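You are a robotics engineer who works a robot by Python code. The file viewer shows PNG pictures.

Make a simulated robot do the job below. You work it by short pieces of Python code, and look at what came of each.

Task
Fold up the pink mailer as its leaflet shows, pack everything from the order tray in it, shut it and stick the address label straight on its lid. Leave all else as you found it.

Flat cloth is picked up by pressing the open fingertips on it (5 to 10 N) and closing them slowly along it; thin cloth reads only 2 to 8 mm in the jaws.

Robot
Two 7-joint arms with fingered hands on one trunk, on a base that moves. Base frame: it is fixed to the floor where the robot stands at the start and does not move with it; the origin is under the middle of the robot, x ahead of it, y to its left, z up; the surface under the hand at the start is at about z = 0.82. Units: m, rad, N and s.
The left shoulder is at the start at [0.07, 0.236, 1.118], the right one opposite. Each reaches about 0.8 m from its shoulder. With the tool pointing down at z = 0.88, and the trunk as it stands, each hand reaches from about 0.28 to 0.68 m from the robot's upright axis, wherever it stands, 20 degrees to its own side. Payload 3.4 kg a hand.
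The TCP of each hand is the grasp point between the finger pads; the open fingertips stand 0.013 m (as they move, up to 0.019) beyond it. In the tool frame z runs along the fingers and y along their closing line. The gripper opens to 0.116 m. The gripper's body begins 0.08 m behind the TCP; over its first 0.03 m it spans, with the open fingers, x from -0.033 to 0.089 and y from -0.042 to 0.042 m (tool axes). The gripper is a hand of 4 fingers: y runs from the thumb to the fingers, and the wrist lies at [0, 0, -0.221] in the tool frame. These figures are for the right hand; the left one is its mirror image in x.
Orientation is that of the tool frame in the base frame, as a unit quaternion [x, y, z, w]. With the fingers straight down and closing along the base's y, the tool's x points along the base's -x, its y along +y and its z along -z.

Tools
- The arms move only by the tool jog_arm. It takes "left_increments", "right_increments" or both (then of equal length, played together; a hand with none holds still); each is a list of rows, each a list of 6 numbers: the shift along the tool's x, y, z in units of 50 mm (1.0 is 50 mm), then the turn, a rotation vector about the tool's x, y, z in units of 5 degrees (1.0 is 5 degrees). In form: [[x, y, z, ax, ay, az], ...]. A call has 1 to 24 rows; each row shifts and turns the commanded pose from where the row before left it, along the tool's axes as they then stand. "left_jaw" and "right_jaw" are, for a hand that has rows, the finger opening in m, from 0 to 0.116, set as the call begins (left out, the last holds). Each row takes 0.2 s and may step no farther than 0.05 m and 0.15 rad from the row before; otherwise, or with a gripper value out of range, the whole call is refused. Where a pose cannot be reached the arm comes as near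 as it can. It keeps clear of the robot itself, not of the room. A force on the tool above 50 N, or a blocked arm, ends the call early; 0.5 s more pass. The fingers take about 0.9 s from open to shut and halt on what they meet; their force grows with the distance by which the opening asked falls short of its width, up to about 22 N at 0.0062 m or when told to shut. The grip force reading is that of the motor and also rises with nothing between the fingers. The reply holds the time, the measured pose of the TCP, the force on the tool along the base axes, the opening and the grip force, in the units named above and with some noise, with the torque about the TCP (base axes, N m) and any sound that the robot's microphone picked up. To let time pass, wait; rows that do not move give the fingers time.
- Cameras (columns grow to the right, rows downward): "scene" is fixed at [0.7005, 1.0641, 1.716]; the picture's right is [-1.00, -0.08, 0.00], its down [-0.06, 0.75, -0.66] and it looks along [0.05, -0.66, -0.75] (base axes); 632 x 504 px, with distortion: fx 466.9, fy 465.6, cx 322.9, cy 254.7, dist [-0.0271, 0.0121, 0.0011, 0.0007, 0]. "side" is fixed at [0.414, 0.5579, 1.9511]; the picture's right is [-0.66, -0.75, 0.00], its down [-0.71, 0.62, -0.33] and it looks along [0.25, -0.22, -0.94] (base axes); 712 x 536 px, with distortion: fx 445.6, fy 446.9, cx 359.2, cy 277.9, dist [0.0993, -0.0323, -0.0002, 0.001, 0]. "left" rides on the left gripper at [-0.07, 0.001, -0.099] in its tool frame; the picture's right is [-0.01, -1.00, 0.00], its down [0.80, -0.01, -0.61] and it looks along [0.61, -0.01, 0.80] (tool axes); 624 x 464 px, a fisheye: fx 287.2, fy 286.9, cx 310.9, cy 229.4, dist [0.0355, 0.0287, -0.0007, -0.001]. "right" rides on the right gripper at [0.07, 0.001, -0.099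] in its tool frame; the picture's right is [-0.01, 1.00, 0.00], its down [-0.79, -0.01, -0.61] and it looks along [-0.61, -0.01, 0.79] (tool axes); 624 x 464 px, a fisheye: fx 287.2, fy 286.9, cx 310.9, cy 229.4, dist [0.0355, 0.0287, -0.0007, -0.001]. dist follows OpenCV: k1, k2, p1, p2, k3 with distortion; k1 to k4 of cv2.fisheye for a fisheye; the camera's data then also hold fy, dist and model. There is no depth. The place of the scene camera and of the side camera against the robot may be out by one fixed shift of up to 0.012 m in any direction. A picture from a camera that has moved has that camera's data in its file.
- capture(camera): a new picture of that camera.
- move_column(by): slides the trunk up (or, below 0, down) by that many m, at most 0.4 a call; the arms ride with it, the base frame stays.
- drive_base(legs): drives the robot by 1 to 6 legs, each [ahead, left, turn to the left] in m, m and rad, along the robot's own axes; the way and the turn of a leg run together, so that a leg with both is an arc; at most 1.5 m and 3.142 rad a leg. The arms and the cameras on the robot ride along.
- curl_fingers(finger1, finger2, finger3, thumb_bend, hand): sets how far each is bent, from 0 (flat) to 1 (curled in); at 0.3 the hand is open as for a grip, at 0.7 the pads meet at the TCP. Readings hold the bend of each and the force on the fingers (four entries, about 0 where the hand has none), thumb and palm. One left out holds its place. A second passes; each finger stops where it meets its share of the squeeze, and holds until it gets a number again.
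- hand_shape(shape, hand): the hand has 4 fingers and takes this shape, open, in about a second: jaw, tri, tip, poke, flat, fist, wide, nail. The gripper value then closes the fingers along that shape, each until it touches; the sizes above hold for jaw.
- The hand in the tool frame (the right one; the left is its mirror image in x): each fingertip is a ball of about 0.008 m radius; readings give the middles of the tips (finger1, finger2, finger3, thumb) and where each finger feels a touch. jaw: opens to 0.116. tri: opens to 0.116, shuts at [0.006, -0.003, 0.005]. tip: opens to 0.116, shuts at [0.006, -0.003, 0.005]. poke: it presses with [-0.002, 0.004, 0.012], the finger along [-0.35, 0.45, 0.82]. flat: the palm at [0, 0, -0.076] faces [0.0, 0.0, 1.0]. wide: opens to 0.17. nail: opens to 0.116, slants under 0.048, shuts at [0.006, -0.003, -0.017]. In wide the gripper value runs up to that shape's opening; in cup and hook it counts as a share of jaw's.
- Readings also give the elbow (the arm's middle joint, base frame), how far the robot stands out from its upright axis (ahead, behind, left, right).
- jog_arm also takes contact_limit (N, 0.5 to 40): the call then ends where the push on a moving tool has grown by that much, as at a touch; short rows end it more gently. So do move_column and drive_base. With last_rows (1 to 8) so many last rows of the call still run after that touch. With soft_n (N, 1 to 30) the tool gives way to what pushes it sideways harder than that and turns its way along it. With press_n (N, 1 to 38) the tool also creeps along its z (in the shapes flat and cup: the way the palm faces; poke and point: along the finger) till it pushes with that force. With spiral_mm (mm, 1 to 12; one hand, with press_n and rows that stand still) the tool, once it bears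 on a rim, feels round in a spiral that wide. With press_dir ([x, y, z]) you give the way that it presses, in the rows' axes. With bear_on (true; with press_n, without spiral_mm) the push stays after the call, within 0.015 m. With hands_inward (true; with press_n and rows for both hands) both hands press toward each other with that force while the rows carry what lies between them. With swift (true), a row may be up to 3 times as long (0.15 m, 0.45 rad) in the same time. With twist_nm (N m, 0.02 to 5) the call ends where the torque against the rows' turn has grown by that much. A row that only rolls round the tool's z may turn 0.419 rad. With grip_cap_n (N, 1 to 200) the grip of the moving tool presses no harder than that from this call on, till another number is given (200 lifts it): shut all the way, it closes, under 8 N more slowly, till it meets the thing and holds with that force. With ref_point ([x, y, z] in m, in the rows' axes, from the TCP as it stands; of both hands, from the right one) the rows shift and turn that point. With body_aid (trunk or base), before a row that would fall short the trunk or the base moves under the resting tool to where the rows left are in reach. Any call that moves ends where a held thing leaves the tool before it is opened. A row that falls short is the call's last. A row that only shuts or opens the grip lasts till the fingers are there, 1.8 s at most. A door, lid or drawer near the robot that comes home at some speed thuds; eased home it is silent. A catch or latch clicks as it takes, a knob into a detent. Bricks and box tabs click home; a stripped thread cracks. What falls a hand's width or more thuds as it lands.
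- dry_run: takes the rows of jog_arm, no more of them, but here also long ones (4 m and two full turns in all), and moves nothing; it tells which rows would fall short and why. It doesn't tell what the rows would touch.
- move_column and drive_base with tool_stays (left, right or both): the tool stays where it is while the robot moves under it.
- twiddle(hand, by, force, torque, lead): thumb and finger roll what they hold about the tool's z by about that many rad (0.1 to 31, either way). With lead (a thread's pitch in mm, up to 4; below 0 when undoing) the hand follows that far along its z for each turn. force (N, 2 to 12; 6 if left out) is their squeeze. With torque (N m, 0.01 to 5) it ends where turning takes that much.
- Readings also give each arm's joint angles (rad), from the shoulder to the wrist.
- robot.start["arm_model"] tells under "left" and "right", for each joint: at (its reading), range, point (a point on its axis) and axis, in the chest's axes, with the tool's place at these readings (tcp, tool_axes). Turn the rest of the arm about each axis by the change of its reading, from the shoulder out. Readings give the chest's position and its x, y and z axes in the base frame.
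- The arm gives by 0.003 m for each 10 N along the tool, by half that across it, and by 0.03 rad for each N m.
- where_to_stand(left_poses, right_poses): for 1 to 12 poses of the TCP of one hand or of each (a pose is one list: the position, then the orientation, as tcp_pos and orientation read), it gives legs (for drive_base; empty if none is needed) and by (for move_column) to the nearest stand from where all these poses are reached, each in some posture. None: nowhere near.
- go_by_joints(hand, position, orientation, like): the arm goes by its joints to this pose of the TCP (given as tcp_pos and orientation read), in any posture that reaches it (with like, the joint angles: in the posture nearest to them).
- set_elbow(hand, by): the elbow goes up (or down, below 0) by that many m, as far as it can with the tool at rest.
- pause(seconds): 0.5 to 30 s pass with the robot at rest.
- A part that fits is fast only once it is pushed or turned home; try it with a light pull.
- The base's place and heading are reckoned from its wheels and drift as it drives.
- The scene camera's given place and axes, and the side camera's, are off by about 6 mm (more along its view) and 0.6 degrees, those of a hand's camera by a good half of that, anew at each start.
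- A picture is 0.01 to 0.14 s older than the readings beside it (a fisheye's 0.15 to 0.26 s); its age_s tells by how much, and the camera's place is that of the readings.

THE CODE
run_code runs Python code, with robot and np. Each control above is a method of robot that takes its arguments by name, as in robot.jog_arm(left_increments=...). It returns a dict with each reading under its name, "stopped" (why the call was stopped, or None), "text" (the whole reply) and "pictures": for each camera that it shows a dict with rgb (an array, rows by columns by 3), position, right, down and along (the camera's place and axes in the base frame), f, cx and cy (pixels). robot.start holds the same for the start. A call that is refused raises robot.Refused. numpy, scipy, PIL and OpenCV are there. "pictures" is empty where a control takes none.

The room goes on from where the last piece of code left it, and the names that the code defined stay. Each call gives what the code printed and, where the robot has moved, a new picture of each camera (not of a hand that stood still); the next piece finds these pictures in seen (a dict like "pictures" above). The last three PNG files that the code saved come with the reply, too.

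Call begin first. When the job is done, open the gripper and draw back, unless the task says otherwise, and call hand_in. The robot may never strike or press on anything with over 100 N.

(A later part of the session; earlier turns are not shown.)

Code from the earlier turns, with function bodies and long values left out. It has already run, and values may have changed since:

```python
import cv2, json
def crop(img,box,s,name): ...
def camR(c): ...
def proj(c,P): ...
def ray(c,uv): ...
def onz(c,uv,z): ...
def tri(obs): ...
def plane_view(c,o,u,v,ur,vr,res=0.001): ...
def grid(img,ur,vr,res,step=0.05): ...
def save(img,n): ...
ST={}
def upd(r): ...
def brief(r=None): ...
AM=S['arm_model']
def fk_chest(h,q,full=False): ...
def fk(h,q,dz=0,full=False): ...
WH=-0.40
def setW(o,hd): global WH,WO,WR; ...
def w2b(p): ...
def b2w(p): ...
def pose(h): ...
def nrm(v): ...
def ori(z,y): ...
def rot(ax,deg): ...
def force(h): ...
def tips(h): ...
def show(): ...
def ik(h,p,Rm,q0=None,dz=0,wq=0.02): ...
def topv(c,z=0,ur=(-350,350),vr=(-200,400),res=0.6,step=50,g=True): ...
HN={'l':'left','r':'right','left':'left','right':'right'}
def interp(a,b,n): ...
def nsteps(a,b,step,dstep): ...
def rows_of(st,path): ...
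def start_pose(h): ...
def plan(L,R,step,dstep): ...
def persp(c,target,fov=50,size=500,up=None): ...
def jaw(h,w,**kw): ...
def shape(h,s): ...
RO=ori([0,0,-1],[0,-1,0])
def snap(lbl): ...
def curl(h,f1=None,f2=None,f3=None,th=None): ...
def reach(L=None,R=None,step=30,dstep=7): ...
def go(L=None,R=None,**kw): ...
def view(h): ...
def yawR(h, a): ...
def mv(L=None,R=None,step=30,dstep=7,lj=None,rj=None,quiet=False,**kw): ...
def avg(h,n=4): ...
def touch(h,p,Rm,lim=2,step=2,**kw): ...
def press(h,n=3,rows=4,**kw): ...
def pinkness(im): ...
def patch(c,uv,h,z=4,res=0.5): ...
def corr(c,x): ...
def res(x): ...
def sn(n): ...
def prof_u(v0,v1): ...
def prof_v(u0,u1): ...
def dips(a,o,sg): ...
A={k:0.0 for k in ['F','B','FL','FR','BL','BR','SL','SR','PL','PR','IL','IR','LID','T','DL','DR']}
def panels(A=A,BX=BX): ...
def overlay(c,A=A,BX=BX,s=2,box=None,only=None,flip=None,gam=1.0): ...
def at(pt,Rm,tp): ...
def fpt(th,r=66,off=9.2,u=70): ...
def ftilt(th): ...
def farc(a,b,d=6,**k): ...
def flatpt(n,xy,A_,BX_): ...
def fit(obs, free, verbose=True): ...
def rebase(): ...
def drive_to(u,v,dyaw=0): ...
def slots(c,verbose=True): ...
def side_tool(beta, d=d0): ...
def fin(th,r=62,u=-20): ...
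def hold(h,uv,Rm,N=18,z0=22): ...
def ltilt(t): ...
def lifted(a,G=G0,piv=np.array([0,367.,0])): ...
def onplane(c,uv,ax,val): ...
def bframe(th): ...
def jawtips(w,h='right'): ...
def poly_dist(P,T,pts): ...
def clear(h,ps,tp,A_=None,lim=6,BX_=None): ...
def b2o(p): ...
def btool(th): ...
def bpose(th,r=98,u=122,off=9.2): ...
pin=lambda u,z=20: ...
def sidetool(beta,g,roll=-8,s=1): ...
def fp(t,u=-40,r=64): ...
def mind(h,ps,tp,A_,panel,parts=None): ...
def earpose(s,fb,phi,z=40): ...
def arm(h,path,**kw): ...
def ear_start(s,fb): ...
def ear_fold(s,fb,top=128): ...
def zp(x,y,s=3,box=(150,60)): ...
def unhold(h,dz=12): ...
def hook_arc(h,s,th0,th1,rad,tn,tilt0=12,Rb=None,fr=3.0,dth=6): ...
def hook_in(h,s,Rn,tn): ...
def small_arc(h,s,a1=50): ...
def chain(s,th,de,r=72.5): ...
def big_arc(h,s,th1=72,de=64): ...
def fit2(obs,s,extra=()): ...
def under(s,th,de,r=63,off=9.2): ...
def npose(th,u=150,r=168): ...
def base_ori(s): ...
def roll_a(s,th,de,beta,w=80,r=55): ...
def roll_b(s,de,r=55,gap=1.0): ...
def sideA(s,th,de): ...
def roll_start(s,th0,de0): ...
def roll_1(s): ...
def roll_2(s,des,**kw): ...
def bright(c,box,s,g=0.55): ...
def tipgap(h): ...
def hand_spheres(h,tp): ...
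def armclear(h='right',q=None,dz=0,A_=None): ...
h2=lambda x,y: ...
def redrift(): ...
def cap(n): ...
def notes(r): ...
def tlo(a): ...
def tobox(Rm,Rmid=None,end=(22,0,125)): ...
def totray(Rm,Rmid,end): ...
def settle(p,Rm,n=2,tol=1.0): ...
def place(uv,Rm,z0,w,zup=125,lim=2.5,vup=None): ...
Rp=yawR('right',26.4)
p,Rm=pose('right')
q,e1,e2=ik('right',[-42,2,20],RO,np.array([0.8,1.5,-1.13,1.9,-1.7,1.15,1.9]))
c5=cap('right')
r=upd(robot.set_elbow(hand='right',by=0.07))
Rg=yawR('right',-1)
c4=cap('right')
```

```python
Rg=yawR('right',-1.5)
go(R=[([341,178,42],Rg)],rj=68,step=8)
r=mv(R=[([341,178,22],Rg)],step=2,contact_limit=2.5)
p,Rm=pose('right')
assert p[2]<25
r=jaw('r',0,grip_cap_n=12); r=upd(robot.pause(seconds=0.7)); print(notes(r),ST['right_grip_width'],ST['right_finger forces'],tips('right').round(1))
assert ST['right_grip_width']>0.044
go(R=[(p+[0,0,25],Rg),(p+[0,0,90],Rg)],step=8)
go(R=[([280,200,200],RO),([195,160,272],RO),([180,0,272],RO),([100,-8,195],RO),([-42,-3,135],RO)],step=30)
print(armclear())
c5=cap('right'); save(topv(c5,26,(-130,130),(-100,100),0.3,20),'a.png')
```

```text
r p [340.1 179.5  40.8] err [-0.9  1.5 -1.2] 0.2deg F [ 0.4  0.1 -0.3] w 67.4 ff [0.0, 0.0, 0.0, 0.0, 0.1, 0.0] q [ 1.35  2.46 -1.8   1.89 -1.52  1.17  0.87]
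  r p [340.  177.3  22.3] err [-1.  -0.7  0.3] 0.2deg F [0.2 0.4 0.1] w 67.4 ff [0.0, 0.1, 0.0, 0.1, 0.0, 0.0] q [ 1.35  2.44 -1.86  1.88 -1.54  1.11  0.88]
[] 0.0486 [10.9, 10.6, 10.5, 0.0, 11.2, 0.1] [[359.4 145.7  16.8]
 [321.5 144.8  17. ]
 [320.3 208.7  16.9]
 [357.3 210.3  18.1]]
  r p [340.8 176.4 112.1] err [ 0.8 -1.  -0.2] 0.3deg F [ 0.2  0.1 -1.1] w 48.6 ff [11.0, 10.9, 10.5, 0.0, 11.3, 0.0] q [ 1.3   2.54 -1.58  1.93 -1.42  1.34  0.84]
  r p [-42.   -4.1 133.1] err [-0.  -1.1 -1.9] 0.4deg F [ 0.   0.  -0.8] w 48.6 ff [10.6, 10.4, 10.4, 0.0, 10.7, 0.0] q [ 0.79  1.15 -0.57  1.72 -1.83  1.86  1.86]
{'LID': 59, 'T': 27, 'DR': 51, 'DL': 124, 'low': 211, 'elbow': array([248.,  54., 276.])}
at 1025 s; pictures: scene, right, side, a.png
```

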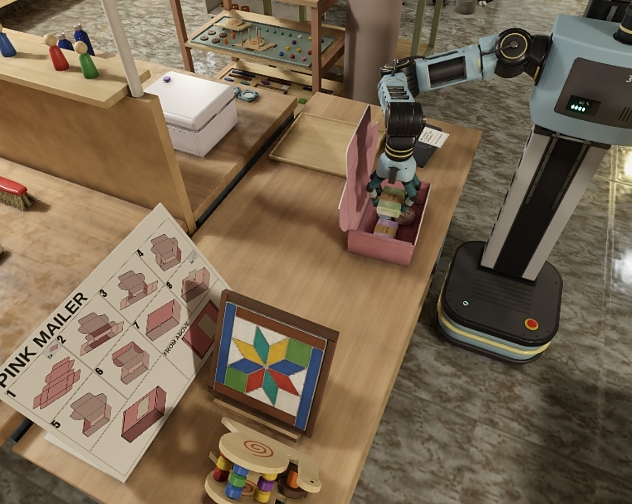

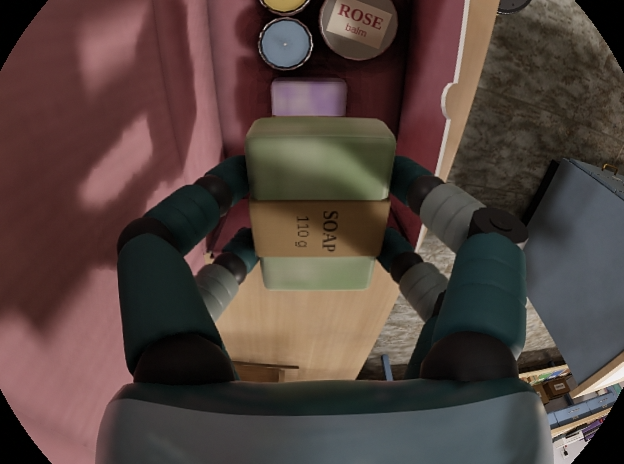

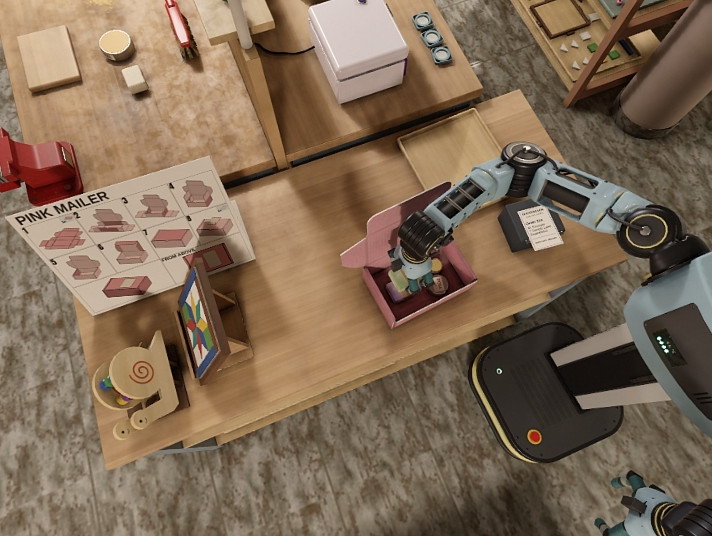

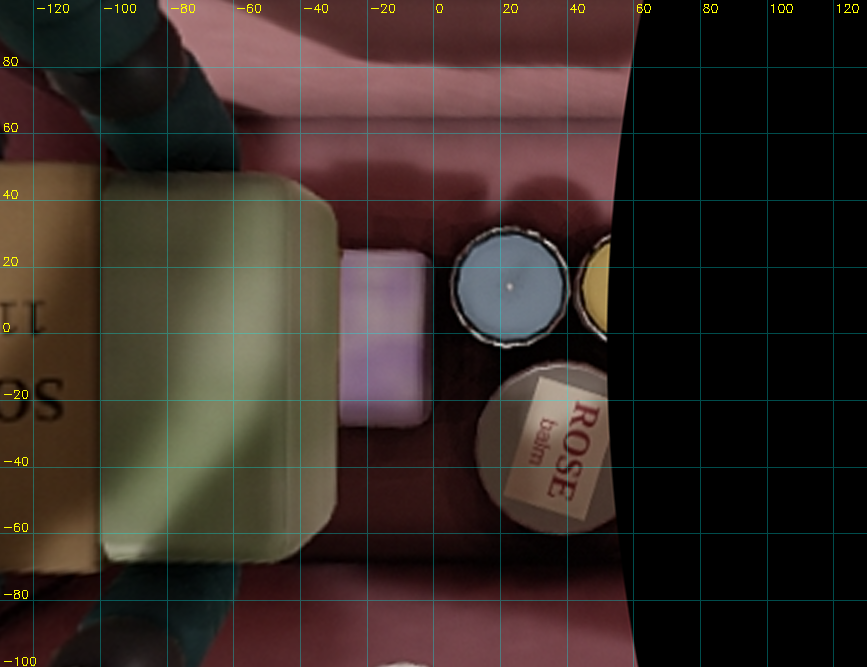

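```python
place((-41,-1),RO,42.5,64,zup=150,lim=3,vup=-5)
go(R=[([40,-10,190],RO)],step=25,rj=110)
c5=cap('right'); save(cv2.resize(c5['rgb'],None,fx=2,fy=2,interpolation=cv2.INTER_CUBIC),'a.png')
cd=cap('side'); save(persp(cd,[150,130,20],24,800),'b.png')
```

```text
>> stopped in row 9 (right hand): the force on the tool changed by as much as was asked; the commanded pose now lies on the row's line, as far along as the tool got
STOP stopped in row 9 (right hand): the force on the tool changed by as much as was asked; the commanded pose now lies on the row's line, as far along as the tool got
  r p [-41.   -1.2  42.7] err [ 0.  -0.2  4.2] 0.4deg F [ 0.3  0.7 -0.1] w 48.5 ff [11.4, 10.8, 11.3, 0.0, 11.1, 0.0] q [ 0.61  1.15 -0.63  1.68 -1.9   1.62  1.83]
[] 0.0639 [0.1, 0.0, 0.1, 0.1, 0.0, 0.0]
  r p [-41.6  -5.9 149.1] err [-0.6 -0.9 -0.9] 0.3deg F [-0.4 -0.3 -0.6] w 63.9 ff [0.0, 0.0, 0.0, 0.1, 0.0, 0.0] q [ 0.87  1.18 -0.64  1.73 -1.79  1.88  1.88]
  r p [ 41.9  -9.6 190.3] err [1.9 0.4 0.3] 0.2deg F [0.6 0.6 0. ] w 110.9 ff [0.1, 0.0, 0.1, 0.0, 0.1, 0.0] q [ 0.75  1.58 -0.53  2.04 -1.47  1.76  1.96]
at 1038 s; pictures: scene, right, side, a.png, b.png
```

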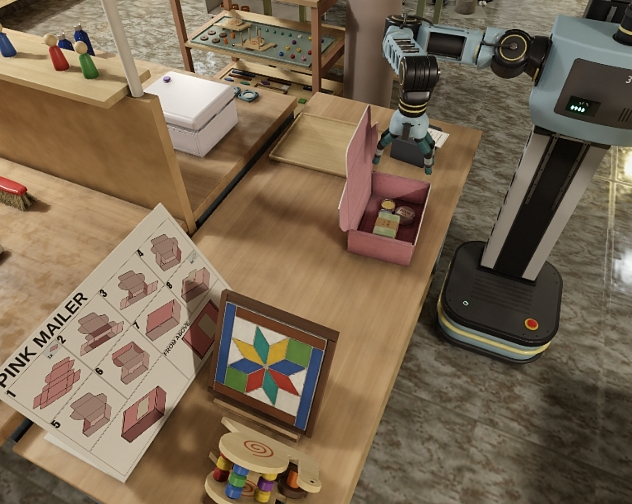

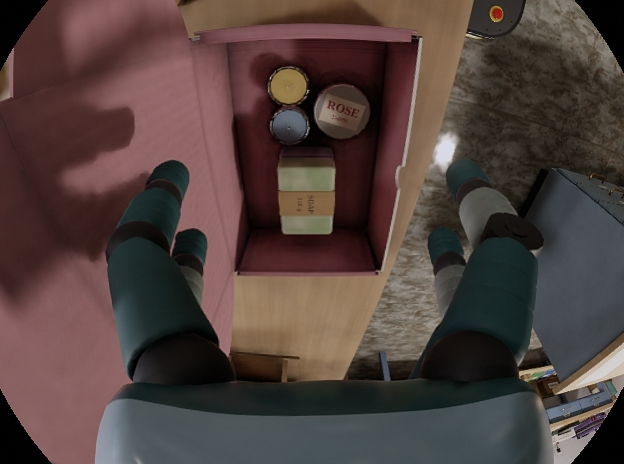

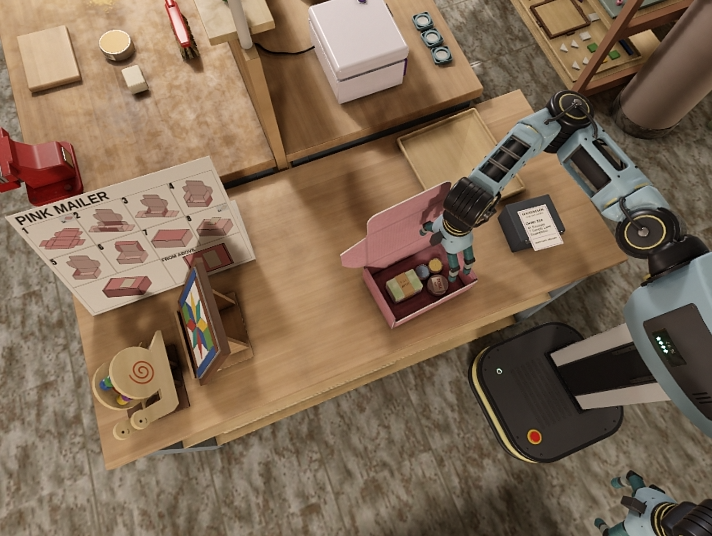

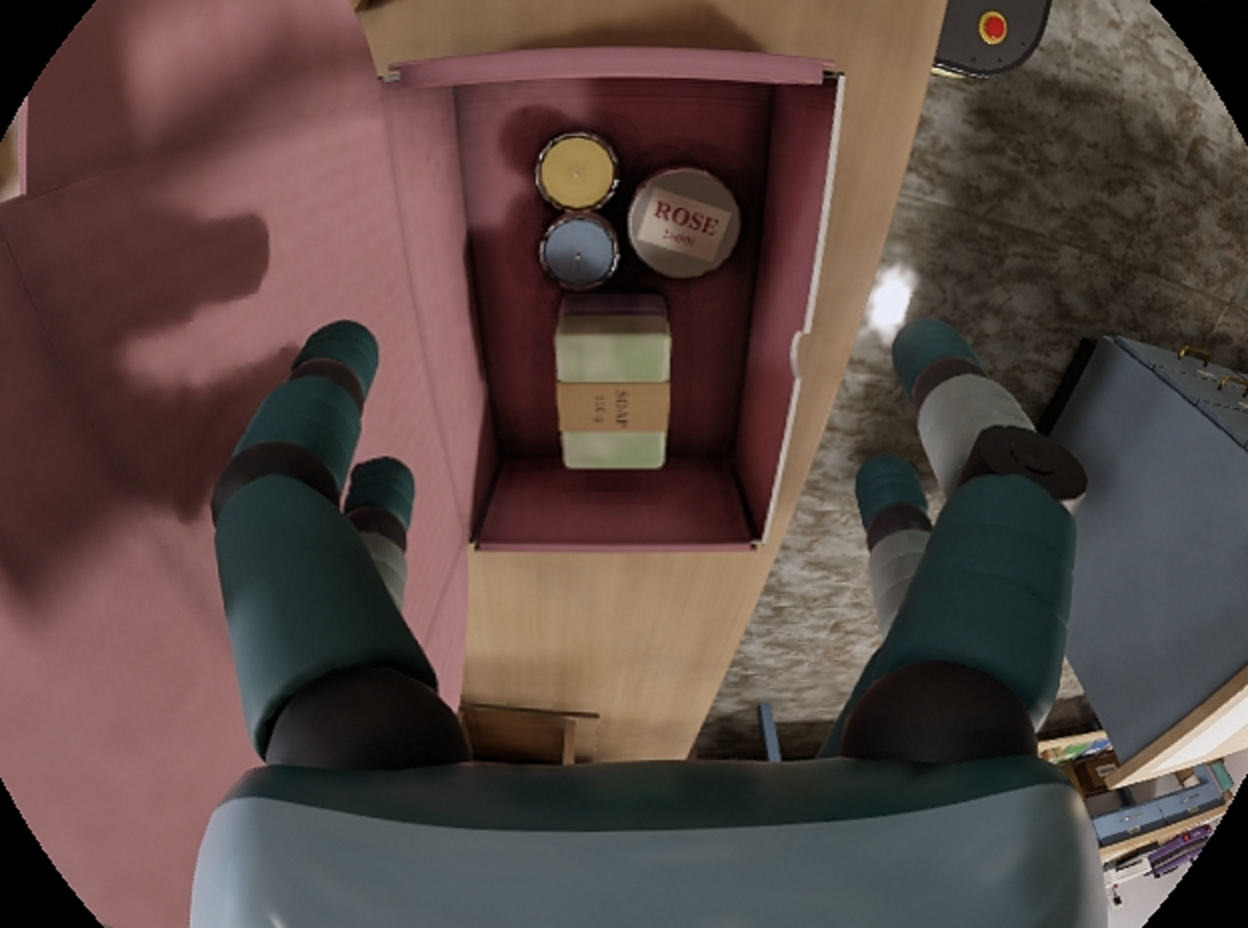

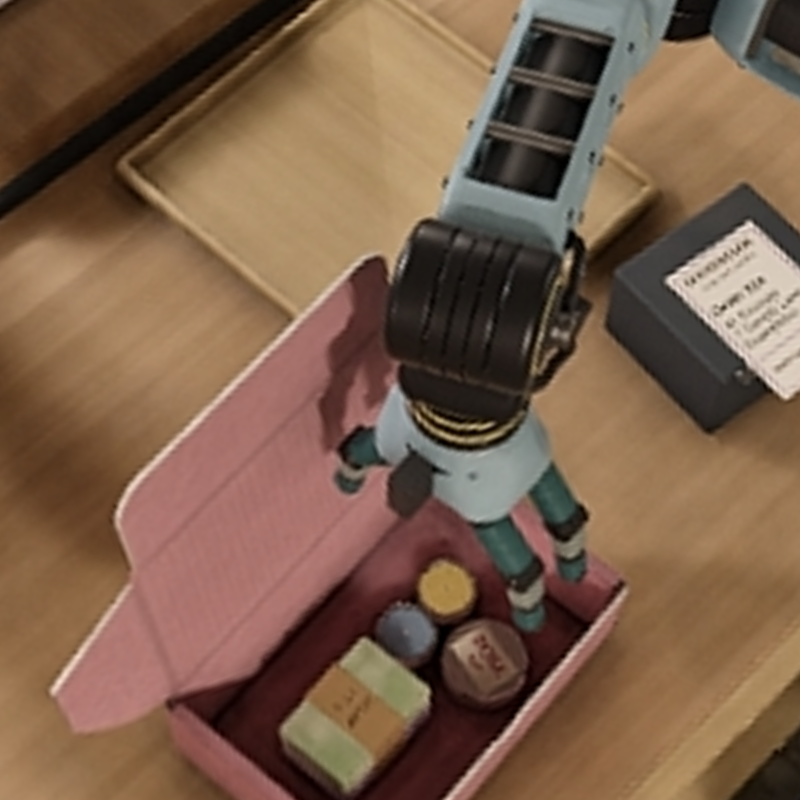

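```python
def dpose(h,th,pitch=30,d=42,s=92,back=0,cam='down',A_=None,slack=0):
    n='DR' if HN[h]=='right' else 'DL'; sg=1 if n=='DR' else -1
    Rf,tf=panels({**A,**(A_ or {}),n:th})['T_'+n]
    P=Rf@np.array([sg*(106+d),150.4+s,0])+tf
    z=-(sg*Rf[:,0]*np.cos(np.radians(pitch))+Rf[:,1]*np.sin(np.radians(pitch)))
    y=Rf[:,2]*(1 if cam=='down' else -1)
    Rm=np.c_[np.cross(y,z),y,z]
    if slack: Rm=rot(Rf[:,1],sg*slack)@Rm
    return at(P-back*Rm[:,2],Rm,[0,0,5])
def tpose(h,th,pitch=30,d=42,u=0,back=0,A_=None):
    sg=1 if HN[h]=='right' else -1
    Rf,tf=panels({**A,**(A_ or {}),'T':th})['T_T']
    P=Rf@np.array([u,300+d,0])+tf
    z=-(Rf[:,1]*np.cos(np.radians(pitch))+sg*Rf[:,0]*np.sin(np.radians(pitch))); y=Rf[:,2]
    Rm=np.c_[np.cross(y,z),y,z]
    return at(P-back*z,Rm,[0,0,5])
# virtual stance
def virt(u,v,cz,dyaw=0):
    hd=WH+np.radians(dyaw); b=w2b([u,v,0])
    return {'chest position':[b[0],b[1],cz],'chest axes':[[np.cos(hd),np.sin(hd),0],[-np.sin(hd),np.cos(hd),0],[0,0,1]]}
def trace(h,poses,q0,st=None,pr=False):
    keep={k:ST[k] for k in('chest position','chest axes')}
    if st: ST.update(st)
    out=[];q=np.array(q0,float); rg=np.array(AM[h]['range'])
    try:
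        for p,Rm in poses:
            q,e1,e2=ik(h,p,Rm,q,0,0.03); pts=np.array([b2w(x) for x in fk(h,q,0,True)[2]])
            m=np.minimum(q-rg[:,0],rg[:,1]-q); out.append((e1,e2,m.min(),m.argmin()+1,pts[3],pts[5],q))
            if pr: print('   ',q.round(2),'e',round(e1,1),round(e2,1),'elb',pts[3].round(),'wr',pts[5].round())
    finally: ST.update(keep)
    return out
qR=[1.3,0.8,-1.3,2.0,-1.6,1.7,1.3]
for cam in ['down','up']:
  for vb in [-420,-470,-520]:
    for cz in [1.15,1.25,1.33]:
        q0=list(qR); 
        if cam=='up': q0[6]=-1.8
        o=trace('right',[dpose('r',0,back=40,cam=cam)]*2+[dpose('r',t,cam=cam) for t in range(0,135,11)],q0,virt(0,vb,cz))
        print(cam,vb,cz,'err',round(max(x[0] for x in o),1),round(max(x[1] for x in o),1),'margin',[(round(x[2],2),int(x[3])) for x in [min(o,key=lambda x:x[2])]],'elbow zmin',round(min(x[4][2] for x in o)))
```

```text
down -420 1.15 err 15.2 29.9 margin [(np.float64(0.02), 6)] elbow zmin 197
down -420 1.25 err 12.1 29.7 margin [(np.float64(0.02), 6)] elbow zmin 206
down -420 1.33 err 10.1 30.7 margin [(np.float64(0.02), 2)] elbow zmin 245
down -470 1.15 err 12.1 22.6 margin [(np.float64(0.02), 6)] elbow zmin 185
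down -470 1.25 err 8.7 24.4 margin [(np.float64(0.02), 6)] elbow zmin 231
down -470 1.33 err 13.0 40.8 margin [(np.float64(0.02), 2)] elbow zmin 254
down -520 1.15 err 7.7 14.7 margin [(np.float64(0.02), 6)] elbow zmin 189
down -520 1.25 err 6.4 20.6 margin [(np.float64(0.02), 5)] elbow zmin 236
down -520 1.33 err 47.0 58.8 margin [(np.float64(0.02), 4)] elbow zmin 254
up -420 1.15 err 4.4 2.8 margin [(np.float64(0.02), 4)] elbow zmin 195
up -420 1.25 err 2.1 5.9 margin [(np.float64(0.02), 5)] elbow zmin 205
up -420 1.33 err 10.1 30.7 margin [(np.float64(0.02), 2)] elbow zmin 242
up -470 1.15 err 0.1 0.2 margin [(np.float64(0.02), 6)] elbow zmin 185
up -470 1.25 err 1.6 4.9 margin [(np.float64(0.02), 7)] elbow zmin 191
up -470 1.33 err 13.0 40.8 margin [(np.float64(0.02), 2)] elbow zmin 235
up -520 1.15 err 0.2 0.3 margin [(np.float64(0.02), 6)] elbow zmin 185
up -520 1.25 err 4.0 6.2 margin [(np.float64(0.02), 5)] elbow zmin 172
up -520 1.33 err 13.1 41.6 margin [(np.float64(0.02), 2)] elbow zmin 240
at 1038 s; pictures: none, as the robot has not moved
```

```python
for pitch,vb,cz in [(30,-480,1.18),(15,-480,1.15),(45,-470,1.22)]:
    print(pitch,vb,cz)
    o=trace('right',[dpose('r',0,back=40,pitch=pitch)]*2+[dpose('r',t,pitch=pitch) for t in range(0,135,19)],qR,virt(0,vb,cz),pr=True)
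```

```text
30 -480 1.18
    [ 1.06  0.7  -0.79  1.04 -1.09  1.55  0.26] e 0.1 0.1 elb [ 398. -209.  268.] wr [379.  93. 301.]
    [ 1.06  0.7  -0.79  1.04 -1.09  1.55  0.25] e 0.0 0.0 elb [ 397. -209.  269.] wr [379.  94. 300.]
    [ 1.02  0.66 -0.81  1.09 -1.11  1.47  0.27] e 0.0 0.0 elb [ 389. -208.  256.] wr [344.  93. 280.]
    [ 0.82  0.92 -0.77  1.59 -1.19  1.04  0.65] e 0.1 0.1 elb [ 442. -266.  250.] wr [331.  16. 285.]
    [ 0.71  1.08 -0.78  1.95 -1.61  0.72  1.26] e 0.1 0.1 elb [ 468. -302.  259.] wr [294. -53. 288.]
    [ 0.52  0.97 -0.64  2.2  -2.35  0.89  1.99] e 0.1 0.2 elb [ 453. -310.  223.] wr [ 236. -106.  292.]
    [ 0.56  0.77 -0.77  2.29 -2.84  1.28  2.42] e 0.1 0.1 elb [ 412. -283.  191.] wr [ 164. -138.  293.]
    [ 1.12  0.67 -1.34  2.19 -2.84  1.63  2.98] e 0.8 2.4 elb [ 384. -201.  264.] wr [  88. -139.  301.]
    [ 1.1   0.37 -1.25  1.93 -2.84  1.96  2.98] e 3.5 10.2 elb [ 311. -173.  248.] wr [  21. -108.  319.]
    [ 1.11  0.25 -1.21  1.75 -2.84  1.99  2.98] e 10.9 21.8 elb [ 280. -165.  247.] wr [ -2. -77. 324.]
15 -480 1.15
    [ 0.96  0.66 -0.63  0.96 -0.95  1.59  0.18] e 0.1 0.1 elb [ 392. -214.  219.] wr [405.  90. 236.]
    [ 0.96  0.66 -0.63  0.96 -0.95  1.59  0.17] e 0.0 0.0 elb [ 391. -214.  219.] wr [405.  90. 236.]
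    [ 0.92  0.63 -0.65  1.04 -0.97  1.5   0.2 ] e 0.0 0.0 elb [ 383. -214.  207.] wr [367.  90. 226.]
    [ 0.62  0.88 -0.56  1.59 -1.02  0.99  0.47] e 0.1 0.1 elb [ 438. -285.  192.] wr [353.   5. 230.]
    [ 0.49  1.11 -0.62  1.99 -1.37  0.47  0.98] e 0.1 0.2 elb [ 474. -328.  218.] wr [312. -70. 234.]
    [ 0.12  0.7  -0.25  2.26 -2.44  0.78  1.71] e 0.1 0.2 elb [ 407. -360.  119.] wr [ 249. -128.  238.]
    [-0.11 -0.24 -0.07  2.35 -2.84  1.04  1.14] e 2.9 8.3 elb [ 171. -413.   61.] wr [ 200. -158.  225.]
    [-0.31 -0.38 -0.15  2.29 -2.84  0.62  0.96] e 8.6 24.1 elb [ 131. -462.   79.] wr [ 163. -175.  178.]
    [-0.38 -0.38 -0.26  2.12 -2.84  0.1   0.85] e 13.3 39.1 elb [ 128. -479.   84.] wr [ 113. -178.  128.]
    [ 0.37 -0.38 -0.69  1.58 -1.32 -1.67 -0.56] e 0.1 0.3 elb [ 118. -302.  106.] wr [ -72. -101.  236.]
45 -470 1.22
    [ 1.13  0.74 -0.95  1.18 -1.24  1.5   0.37] e 0.1 0.1 elb [ 403. -199.  320.] wr [336.  96. 356.]
    [ 1.13  0.74 -0.95  1.18 -1.24  1.51  0.37] e 0.0 0.0 elb [ 403. -199.  320.] wr [336.  97. 355.]
    [ 1.08  0.7  -0.97  1.2  -1.27  1.43  0.38] e 0.0 0.0 elb [ 394. -197.  307.] wr [308.  95. 327.]
    [ 0.96  0.9  -0.96  1.61 -1.39  1.13  0.83] e 0.0 0.1 elb [ 437. -240.  305.] wr [297.  30. 331.]
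    [ 0.89  1.01 -0.96  1.91 -1.73  0.95  1.41] e 0.0 0.1 elb [ 456. -265.  307.] wr [266. -29. 334.]
    [ 0.82  0.97 -0.94  2.11 -2.2   1.06  2.03] e 0.0 0.1 elb [ 450. -265.  293.] wr [216. -74. 337.]
    [ 0.82  0.8  -0.99  2.18 -2.56  1.37  2.48] e 0.0 0.1 elb [ 417. -241.  269.] wr [ 155. -100.  338.]
    [ 0.86  0.57 -1.07  2.1  -2.78  1.71  2.78] e 0.0 0.0 elb [ 362. -208.  250.] wr [  89. -106.  338.]
    [ 0.94  0.34 -1.12  1.89 -2.84  1.95  2.98] e 1.0 2.9 elb [ 303. -180.  252.] wr [ 28. -83. 344.]
    [ 0.94  0.21 -1.03  1.71 -2.84  1.99  2.98] e 8.4 16.3 elb [ 270. -174.  250.] wr [ 13. -48. 353.]
at 1038 s; pictures: none, as the robot has not moved
```

```python
def slk(t,t0=80,k=0.4): return max(0,t-t0)*k
P_=dpose('r',120,cam='up'); P2_=dpose('r',120,cam='up',slack=16); print(P_[1][:,2],P2_[1][:,2])
qU=[1.1,0.7,-0.9,1.1,-1.1,1.55,-2.6]
for pitch,vb,cz in [(30,-490,1.18),(20,-490,1.17),(40,-490,1.2)]:
    print(pitch,vb,cz)
    o=trace('right',[dpose('r',0,back=40,pitch=pitch,cam='up')]*2+[dpose('r',t,pitch=pitch,cam='up',slack=slk(t)) for t in range(0,135,19)],qU,virt(0,vb,cz),pr=True)
for pitch,vb,cz in [(30,-500,1.18),(40,-490,1.2)]:
    print('down',pitch,vb,cz)
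    o=trace('right',[dpose('r',0,back=40,pitch=pitch)]*2+[dpose('r',t,pitch=pitch,slack=slk(t,70,0.45)) for t in range(0,135,19)],qR,virt(0,vb,cz),pr=True)
```

```text
[ 0.433   0.7208 -0.5412] [ 0.2095  0.811  -0.5463]
30 -490 1.18
    [ 1.11  0.67 -0.83  0.95 -1.08  1.56 -2.92] e 0.0 0.0 elb [ 389. -210.  276.] wr [379.  94. 300.]
    [ 1.11  0.67 -0.83  0.95 -1.08  1.56 -2.92] e 0.0 0.0 elb [ 389. -210.  276.] wr [379.  94. 300.]
    [ 1.07  0.63 -0.85  1.01 -1.09  1.48 -2.9 ] e 0.0 0.0 elb [ 381. -209.  263.] wr [344.  93. 280.]
    [ 0.87  0.9  -0.82  1.54 -1.17  1.04 -2.51] e 0.1 0.1 elb [ 438. -268.  253.] wr [331.  16. 284.]
    [ 0.77  1.06 -0.84  1.91 -1.58  0.71 -1.9 ] e 0.1 0.1 elb [ 465. -304.  263.] wr [294. -53. 288.]
    [ 0.58  0.97 -0.69  2.16 -2.33  0.87 -1.15] e 0.1 0.2 elb [ 452. -312.  229.] wr [ 236. -106.  292.]
    [ 0.57  0.74 -0.76  2.25 -2.84  1.27 -0.75] e 0.0 0.1 elb [ 407. -290.  188.] wr [ 164. -138.  293.]
    [ 1.15  0.74 -1.38  2.2  -2.84  1.48 -0.18] e 0.1 0.4 elb [ 401. -220.  274.] wr [ 106. -144.  295.]
    [ 1.25  0.55 -1.48  2.07 -2.84  1.7   0.  ] e 0.0 0.0 elb [ 355. -187.  282.] wr [  54. -138.  293.]
    [ 1.26  0.36 -1.48  1.88 -2.84  1.88  0.09] e 0.0 0.0 elb [ 305. -169.  279.] wr [   5. -120.  292.]
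20 -490 1.17
    [ 1.01  0.61 -0.64  0.88 -1.06  1.61 -2.98] e 0.1 0.1 elb [ 380. -213.  244.] wr [398.  91. 258.]
    [ 1.01  0.61 -0.63  0.88 -1.07  1.62 -2.98] e 0.0 0.0 elb [ 379. -212.  243.] wr [398.  91. 258.]
    [ 0.96  0.57 -0.64  0.96 -1.09  1.53 -2.95] e 0.0 0.0 elb [ 370. -214.  230.] wr [361.  91. 244.]
    [ 0.65  0.82 -0.55  1.53 -1.16  1.06 -2.62] e 0.1 0.1 elb [ 425. -283.  206.] wr [347.   8. 249.]
    [ 0.45  0.98 -0.53  1.93 -1.55  0.65 -2.08] e 0.1 0.1 elb [ 456. -328.  212.] wr [307. -65. 253.]
    [ 0.19  0.7  -0.31  2.2  -2.43  0.85 -1.43] e 0.1 0.2 elb [ 407. -355.  143.] wr [ 245. -122.  256.]
    [ 0.8   0.95 -1.03  2.28 -2.84  1.07 -0.51] e 2.0 5.8 elb [ 445. -284.  234.] wr [ 177. -144.  277.]
    [ 1.84  0.62 -2.14  2.24 -2.84  1.38  0.42] e 0.3 0.8 elb [ 376. -191.  398.] wr [ 105. -162.  261.]
    [ 1.77  0.43 -2.06  2.1  -2.71  1.61  0.49] e 0.0 0.0 elb [ 327. -167.  388.] wr [  51. -157.  258.]
    [ 1.71  0.25 -1.98  1.9  -2.58  1.78  0.52] e 0.0 0.0 elb [ 280. -153.  374.] wr [  -1. -137.  257.]
40 -490 1.2
    [ 1.17  0.66 -0.91  1.01 -1.19  1.55 -2.85] e 0.0 0.0 elb [ 387. -205.  305.] wr [352.  96. 338.]
    [ 1.17  0.66 -0.91  1.01 -1.19  1.55 -2.85] e 0.0 0.0 elb [ 387. -205.  305.] wr [352.  96. 338.]
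    [ 1.12  0.63 -0.93  1.04 -1.21  1.47 -2.84] e 0.0 0.0 elb [ 379. -204.  292.] wr [322.  95. 312.]
    [ 0.97  0.87 -0.92  1.52 -1.32  1.12 -2.39] e 0.0 0.1 elb [ 431. -253.  283.] wr [310.  25. 316.]
    [ 0.89  1.   -0.92  1.86 -1.67  0.9  -1.8 ] e 0.0 0.1 elb [ 454. -283.  286.] wr [276. -38. 320.]
    [ 0.8   0.96 -0.89  2.08 -2.21  1.   -1.14] e 0.0 0.1 elb [ 448. -285.  270.] wr [224. -86. 323.]
    [ 0.8   0.78 -0.93  2.16 -2.61  1.33 -0.69] e 0.0 0.1 elb [ 413. -261.  244.] wr [ 159. -114.  324.]
    [ 0.84  0.6  -1.01  2.12 -2.81  1.59 -0.49] e 0.0 0.0 elb [ 372. -235.  230.] wr [ 106. -120.  325.]
    [ 0.98  0.48 -1.16  2.   -2.84  1.75 -0.25] e 0.0 0.0 elb [ 339. -204.  247.] wr [  58. -114.  324.]
    [ 1.08  0.33 -1.25  1.82 -2.84  1.88 -0.08] e 0.0 0.0 elb [ 299. -183.  261.] wr [ 13. -97. 323.]
down 30 -500 1.18
    [ 1.14  0.62 -0.81  0.86 -1.12  1.59  0.2 ] e 0.1 0.2 elb [ 378. -211.  278.] wr [379.  93. 301.]
    [ 1.14  0.61 -0.81  0.86 -1.12  1.6   0.19] e 0.0 0.0 elb [ 377. -210.  279.] wr [379.  94. 300.]
    [ 1.09  0.58 -0.82  0.92 -1.13  1.51  0.22] e 0.0 0.0 elb [ 369. -211.  265.] wr [344.  93. 280.]
    [ 0.87  0.85 -0.78  1.48 -1.21  1.08  0.63] e 0.1 0.1 elb [ 429. -271.  248.] wr [331.  16. 285.]
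    [ 0.75  1.01 -0.79  1.87 -1.6   0.75  1.22] e 0.1 0.1 elb [ 458. -308.  253.] wr [294. -53. 288.]
    [ 0.57  0.92 -0.66  2.12 -2.32  0.89  1.94] e 0.1 0.2 elb [ 444. -317.  220.] wr [ 236. -106.  292.]
    [ 0.55  0.73 -0.71  2.21 -2.78  1.21  2.31] e 0.0 0.1 elb [ 405. -301.  186.] wr [ 173. -135.  293.]
    [ 1.01  0.77 -1.22  2.18 -2.84  1.36  2.79] e 0.1 0.4 elb [ 408. -246.  253.] wr [ 124. -143.  295.]
    [ 1.16  0.61 -1.37  2.08 -2.84  1.58  2.98] e 0.5 1.4 elb [ 371. -210.  269.] wr [  76. -138.  298.]
    [ 1.15  0.43 -1.31  1.92 -2.84  1.76  2.98] e 1.7 5.3 elb [ 325. -193.  259.] wr [  33. -118.  308.]
down 40 -490 1.2
    [ 1.16  0.66 -0.9   1.01 -1.2   1.55  0.29] e 0.1 0.1 elb [ 387. -206.  304.] wr [352.  95. 338.]
    [ 1.16  0.66 -0.9   1.01 -1.2   1.56  0.29] e 0.0 0.0 elb [ 387. -205.  304.] wr [352.  96. 338.]
    [ 1.11  0.62 -0.92  1.05 -1.22  1.48  0.31] e 0.0 0.0 elb [ 378. -204.  291.] wr [322.  94. 313.]
    [ 0.96  0.86 -0.9   1.52 -1.33  1.13  0.75] e 0.0 0.1 elb [ 430. -253.  281.] wr [310.  25. 316.]
    [ 0.87  0.99 -0.91  1.86 -1.68  0.91  1.34] e 0.0 0.1 elb [ 454. -283.  284.] wr [276. -38. 320.]
    [ 0.79  0.95 -0.87  2.08 -2.22  1.01  1.99] e 0.0 0.1 elb [ 447. -285.  267.] wr [224. -86. 323.]
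    [ 0.78  0.8  -0.91  2.16 -2.57  1.29  2.39] e 0.0 0.1 elb [ 417. -265.  244.] wr [ 166. -112.  324.]
    [ 0.81  0.65 -0.97  2.14 -2.75  1.5   2.57] e 0.0 0.0 elb [ 384. -244.  231.] wr [ 121. -119.  325.]
    [ 0.91  0.52 -1.09  2.05 -2.84  1.67  2.76] e 0.0 0.0 elb [ 350. -217.  236.] wr [  76. -117.  324.]
    [ 1.04  0.4  -1.21  1.9  -2.84  1.79  2.96] e 0.0 0.0 elb [ 317. -191.  255.] wr [  34. -104.  324.]
at 1038 s; pictures: none, as the robot has not moved
```

```python
def dpose(h,th,pitch=40,d=44,s=92,back=0,cam='down',A_=None,slack=0):
    n='DR' if HN[h]=='right' else 'DL'; sg=1 if n=='DR' else -1
    Rf,tf=panels({**A,**(A_ or {}),n:th})['T_'+n]
    P=Rf@np.array([sg*(106+d),150.4+s,0])+tf
    z=-(sg*Rf[:,0]*np.cos(np.radians(pitch))+Rf[:,1]*np.sin(np.radians(pitch)))
    y=Rf[:,2]*(1 if cam=='down' else -1)
    x=np.cross(y,z); Rm=np.c_[x,y,z]
    if slack: Rm=rot(x*np.sign(x@Rf[:,1]),sg*slack)@Rm
    return at(P-back*Rm[:,2],Rm,[0,0,5])
print(dpose('r',120)[1][:,2],dpose('r',120,slack=15)[1][:,2])
for cam,q0 in [('down',qR),('up',qU)]:
  for pitch in [35,45]:
    for k in [0,0.25]:
      for ub,vb,cz in [(0,-490,1.2),(0,-530,1.18),(-60,-490,1.2)]:
        o=trace('right',[dpose('r',0,back=40,pitch=pitch,cam=cam)]*2+[dpose('r',t,pitch=pitch,cam=cam,slack=slk(t,70,k)) for t in range(0,135,19)],q0,virt(ub,vb,cz))
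        cl_=clear('r',dpose('r',133,pitch=pitch,cam=cam,slack=slk(133,70,k)),jawtips(2),{'DR':133},lim=12)
        print(cam,pitch,k,ub,vb,cz,'err',round(max(x[0] for x in o),1),round(max(x[1] for x in o),1),'qend',o[-1][6].round(2),{a:b for a,b in cl_.items() if not a.endswith('DR')})
```

```text
[ 0.383   0.6264 -0.6789] [ 0.1458  0.7343 -0.663 ]
down 35 0 0 -490 1.2 err 8.9 18.5 qend [ 1.08  0.19 -1.16  1.63 -2.84  1.99  2.98] {'f2tip-LID': 9, 'f2dist-LID': 9, 'f2prox-LID': 11}
down 35 0 0 -530 1.18 err 4.6 13.0 qend [ 1.2   0.06 -1.19  1.33 -2.84  1.99  2.98] {'f2tip-LID': 9, 'f2dist-LID': 9, 'f2prox-LID': 11}
down 35 0 -60 -490 1.2 err 6.6 15.5 qend [ 1.03  0.37 -1.11  1.78 -2.84  1.99  2.98] {'f2tip-LID': 9, 'f2dist-LID': 9, 'f2prox-LID': 11}
down 35 0.25 0 -490 1.2 err 5.0 15.5 qend [ 1.    0.31 -1.1   1.82 -2.84  1.89  2.98] {'f2tip-LID': 11}
down 35 0.25 0 -530 1.18 err 3.7 11.9 qend [ 1.09  0.26 -1.12  1.67 -2.84  1.82  2.98] {'f2tip-LID': 11}
down 35 0.25 -60 -490 1.2 err 4.1 12.4 qend [ 0.93  0.5  -1.03  1.97 -2.84  1.84  2.98] {'f2tip-LID': 11}
down 45 0 0 -490 1.2 err 8.2 14.0 qend [ 1.01  0.18 -1.03  1.63 -2.84  1.99  2.98] {'f2tip-LID': 7, 'f2dist-LID': 6, 'f2prox-LID': 5, 'f2prox-T': 11}
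down 45 0 0 -530 1.18 err 3.7 7.8 qend [ 1.16  0.05 -1.06  1.32 -2.84  1.99  2.98] {'f2tip-LID': 7, 'f2dist-LID': 6, 'f2prox-LID': 5, 'f2prox-T': 11}
down 45 0 -60 -490 1.2 err 5.9 10.7 qend [ 0.95  0.35 -0.98  1.78 -2.84  1.99  2.98] {'f2tip-LID': 7, 'f2dist-LID': 6, 'f2prox-LID': 5, 'f2prox-T': 11}
down 45 0.25 0 -490 1.2 err 3.3 10.2 qend [ 0.92  0.27 -0.96  1.8  -2.84  1.9   2.98] {'f2tip-LID': 9, 'f2dist-LID': 11}
down 45 0.25 0 -530 1.18 err 2.1 6.7 qend [ 1.02  0.22 -0.98  1.64 -2.84  1.84  2.98] {'f2tip-LID': 9, 'f2dist-LID': 11}
down 45 0.25 -60 -490 1.2 err 2.1 6.4 qend [ 0.85  0.44 -0.9   1.94 -2.84  1.87  2.98] {'f2tip-LID': 9, 'f2dist-LID': 11}
up 35 0 0 -490 1.2 err 0.1 0.2 qend [ 1.42  0.13 -1.63  1.52 -2.51  1.99  0.42] {'thtip-LID': 9, 'thdist-LID': 9, 'thprox-LID': 11}
up 35 0 0 -530 1.18 err 1.3 1.7 qend [ 1.27  0.07 -1.37  1.35 -2.8   1.99  0.14] {'thtip-LID': 9, 'thdist-LID': 9, 'thprox-LID': 11}
up 35 0 -60 -490 1.2 err 0.7 1.1 qend [ 1.38  0.34 -1.58  1.71 -2.57  1.99  0.37] {'thtip-LID': 9, 'thdist-LID': 9, 'thprox-LID': 11}
up 35 0.25 0 -490 1.2 err 0.1 0.2 qend [ 1.2   0.33 -1.44  1.82 -2.84  1.89  0.28] {'thtip-LID': 11}
up 35 0.25 0 -530 1.18 err 1.3 1.7 qend [ 1.22  0.29 -1.36  1.68 -2.84  1.81  0.17] {'thtip-LID': 11}
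up 35 0.25 -60 -490 1.2 err 0.7 1.1 qend [ 1.16  0.54 -1.4   1.97 -2.84  1.83  0.24] {'thtip-LID': 11}
up 45 0 0 -490 1.2 err 0.1 0.1 qend [ 1.34  0.17 -1.44  1.51 -2.49  1.99  0.31] {'thtip-LID': 7, 'thdist-LID': 6, 'thprox-LID': 5, 'thprox-T': 11}
up 45 0 0 -530 1.18 err 0.1 0.2 qend [ 1.23  0.07 -1.2   1.32 -2.76  1.99  0.05] {'thtip-LID': 7, 'thdist-LID': 6, 'thprox-LID': 5, 'thprox-T': 11}
up 45 0 -60 -490 1.2 err 0.1 0.1 qend [ 1.28  0.37 -1.38  1.69 -2.54  1.99  0.25] {'thtip-LID': 7, 'thdist-LID': 6, 'thprox-LID': 5, 'thprox-T': 11}
up 45 0.25 0 -490 1.2 err 0.0 0.1 qend [ 1.04  0.31 -1.17  1.82 -2.84  1.89  0.12] {'thtip-LID': 9, 'thdist-LID': 11}
up 45 0.25 0 -530 1.18 err 0.1 0.2 qend [ 1.12  0.27 -1.15  1.66 -2.8   1.82  0.05] {'thtip-LID': 9, 'thdist-LID': 11}
up 45 0.25 -60 -490 1.2 err 0.1 0.1 qend [ 0.95  0.49 -1.07  1.95 -2.84  1.86  0.04] {'thtip-LID': 9, 'thdist-LID': 11}
at 1038 s; pictures: none, as the robot has not moved
```

```python
r=upd(robot.move_column(by=0.10)); print(notes(r),ST['chest position'])
go(R=[([40,-80,300],yawR('right',-20)),([40,-240,305],yawR('right',-43))],step=35,rj=70,grip_cap_n=200)
print(armclear())
r=upd(robot.drive_base(legs=[[0,0.14,0]])); print(notes(r),b2w([*ST['robot x, y, heading'][:2],0]))
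x,y,hd=ST['robot x, y, heading']
r=upd(robot.drive_base(legs=[[0,0,float(WH-hd)]])); print(notes(r),np.degrees(ST['robot x, y, heading'][2]-WH))
drive_to(0,-560)
print(pose('left')[0],pose('right')[0])
```

```text
[] [0.0776, -0.0792, 1.2699]
  r p [  38.2 -243.6  304.6] err [-1.8 -3.6 -0.4] 0.5deg F [ 0.1 -0.1 -0.9] w 70.1 ff [0.1, 0.1, 0.1, 0.1, 0.1, 0.1] q [ 1.44  0.93 -1.14  2.23 -1.43  1.87  2.05]
{'LID': 163, 'T': 113, 'DR': 169, 'DL': 290, 'low': 368, 'elbow': array([167.,  19., 433.])}
[] [ 373.2597 -575.1016 -822.    ]
[] -1.1975883729205181
[] None [   0. -558. -822.] -0.10896856217195468
[-170.0452 -226.4131  311.7   ] [ 168.1074 -197.2038  305.1   ]
at 1051 s; pictures: scene, right, left, side
```

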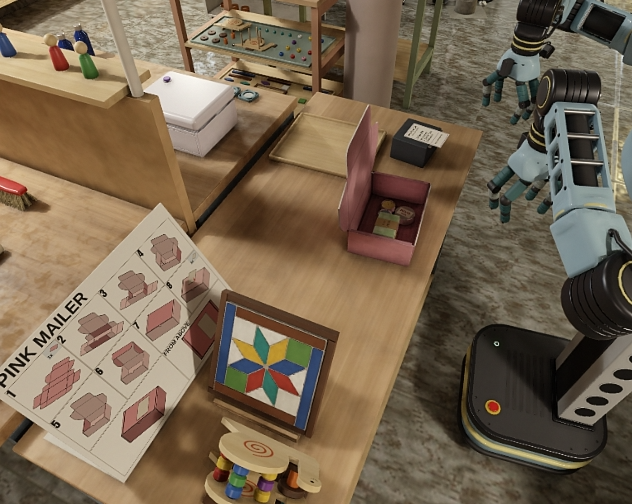

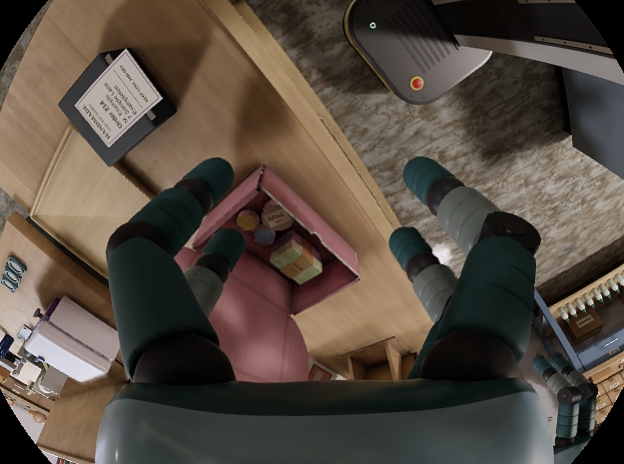

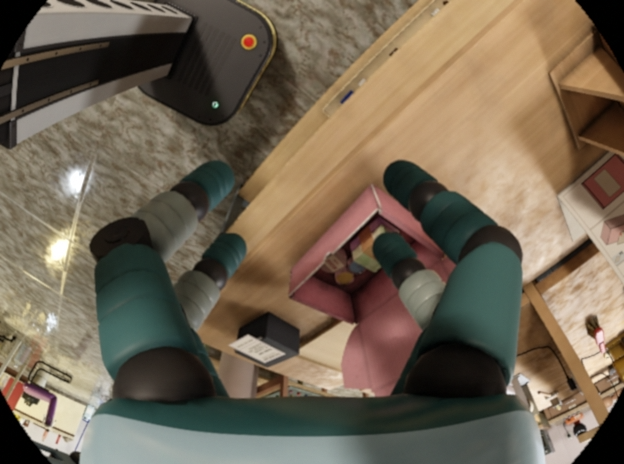

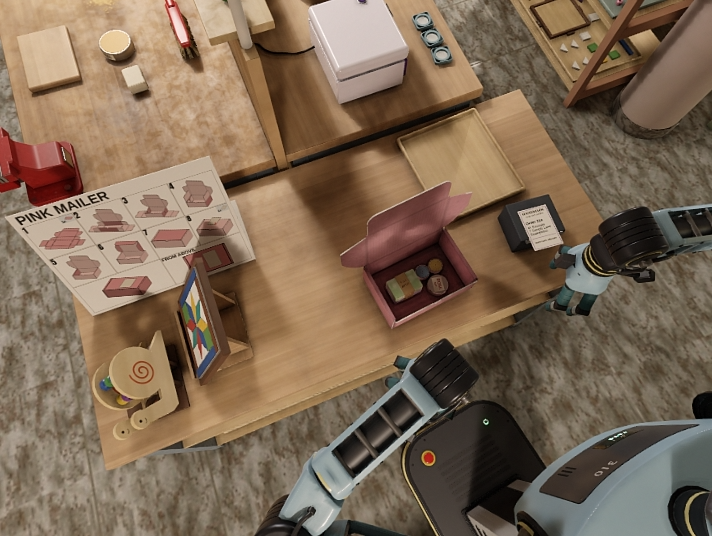

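```python
drive_to(0,-490)
r=upd(robot.move_column(by=-0.07)); print(notes(r),ST['chest position'])
go(L=[([-110,-60,190],yawR('left',60))],R=[([110,-60,190],yawR('right',60))],lj=116,rj=116,step=30)
cl=cap('left'); cr=cap('right')
save(overlay(cl,s=2),'a.png'); save(overlay(cr,s=2),'b.png')
```

```text
[] None [   1. -491. -822.] 0.12021455588037482
[] [0.1058, 0.305, 1.1953]
  l p [-110.2  -58.6  190.4] err [-0.2  1.4  0.4] 0.0deg F [ 0.1  0.3 -0.2] w 115.8 ff [0.0, 0.0, 0.1, 0.0, 0.0, 0.1] q [ 1.46  0.66 -1.35  1.92 -1.6   1.74  2.29]
  r p [111.8 -61.3 189.7] err [ 1.8 -1.3 -0.3] 0.4deg F [ 0.8 -0.6 -0.1] w 115.1 ff [0.0, 0.1, 0.0, 0.0, 0.1, 0.1] q [ 1.43  0.67 -1.32  1.92 -1.62  1.76  2.28]
at 1056 s; pictures: scene, right, left, side, a.png, b.png
```

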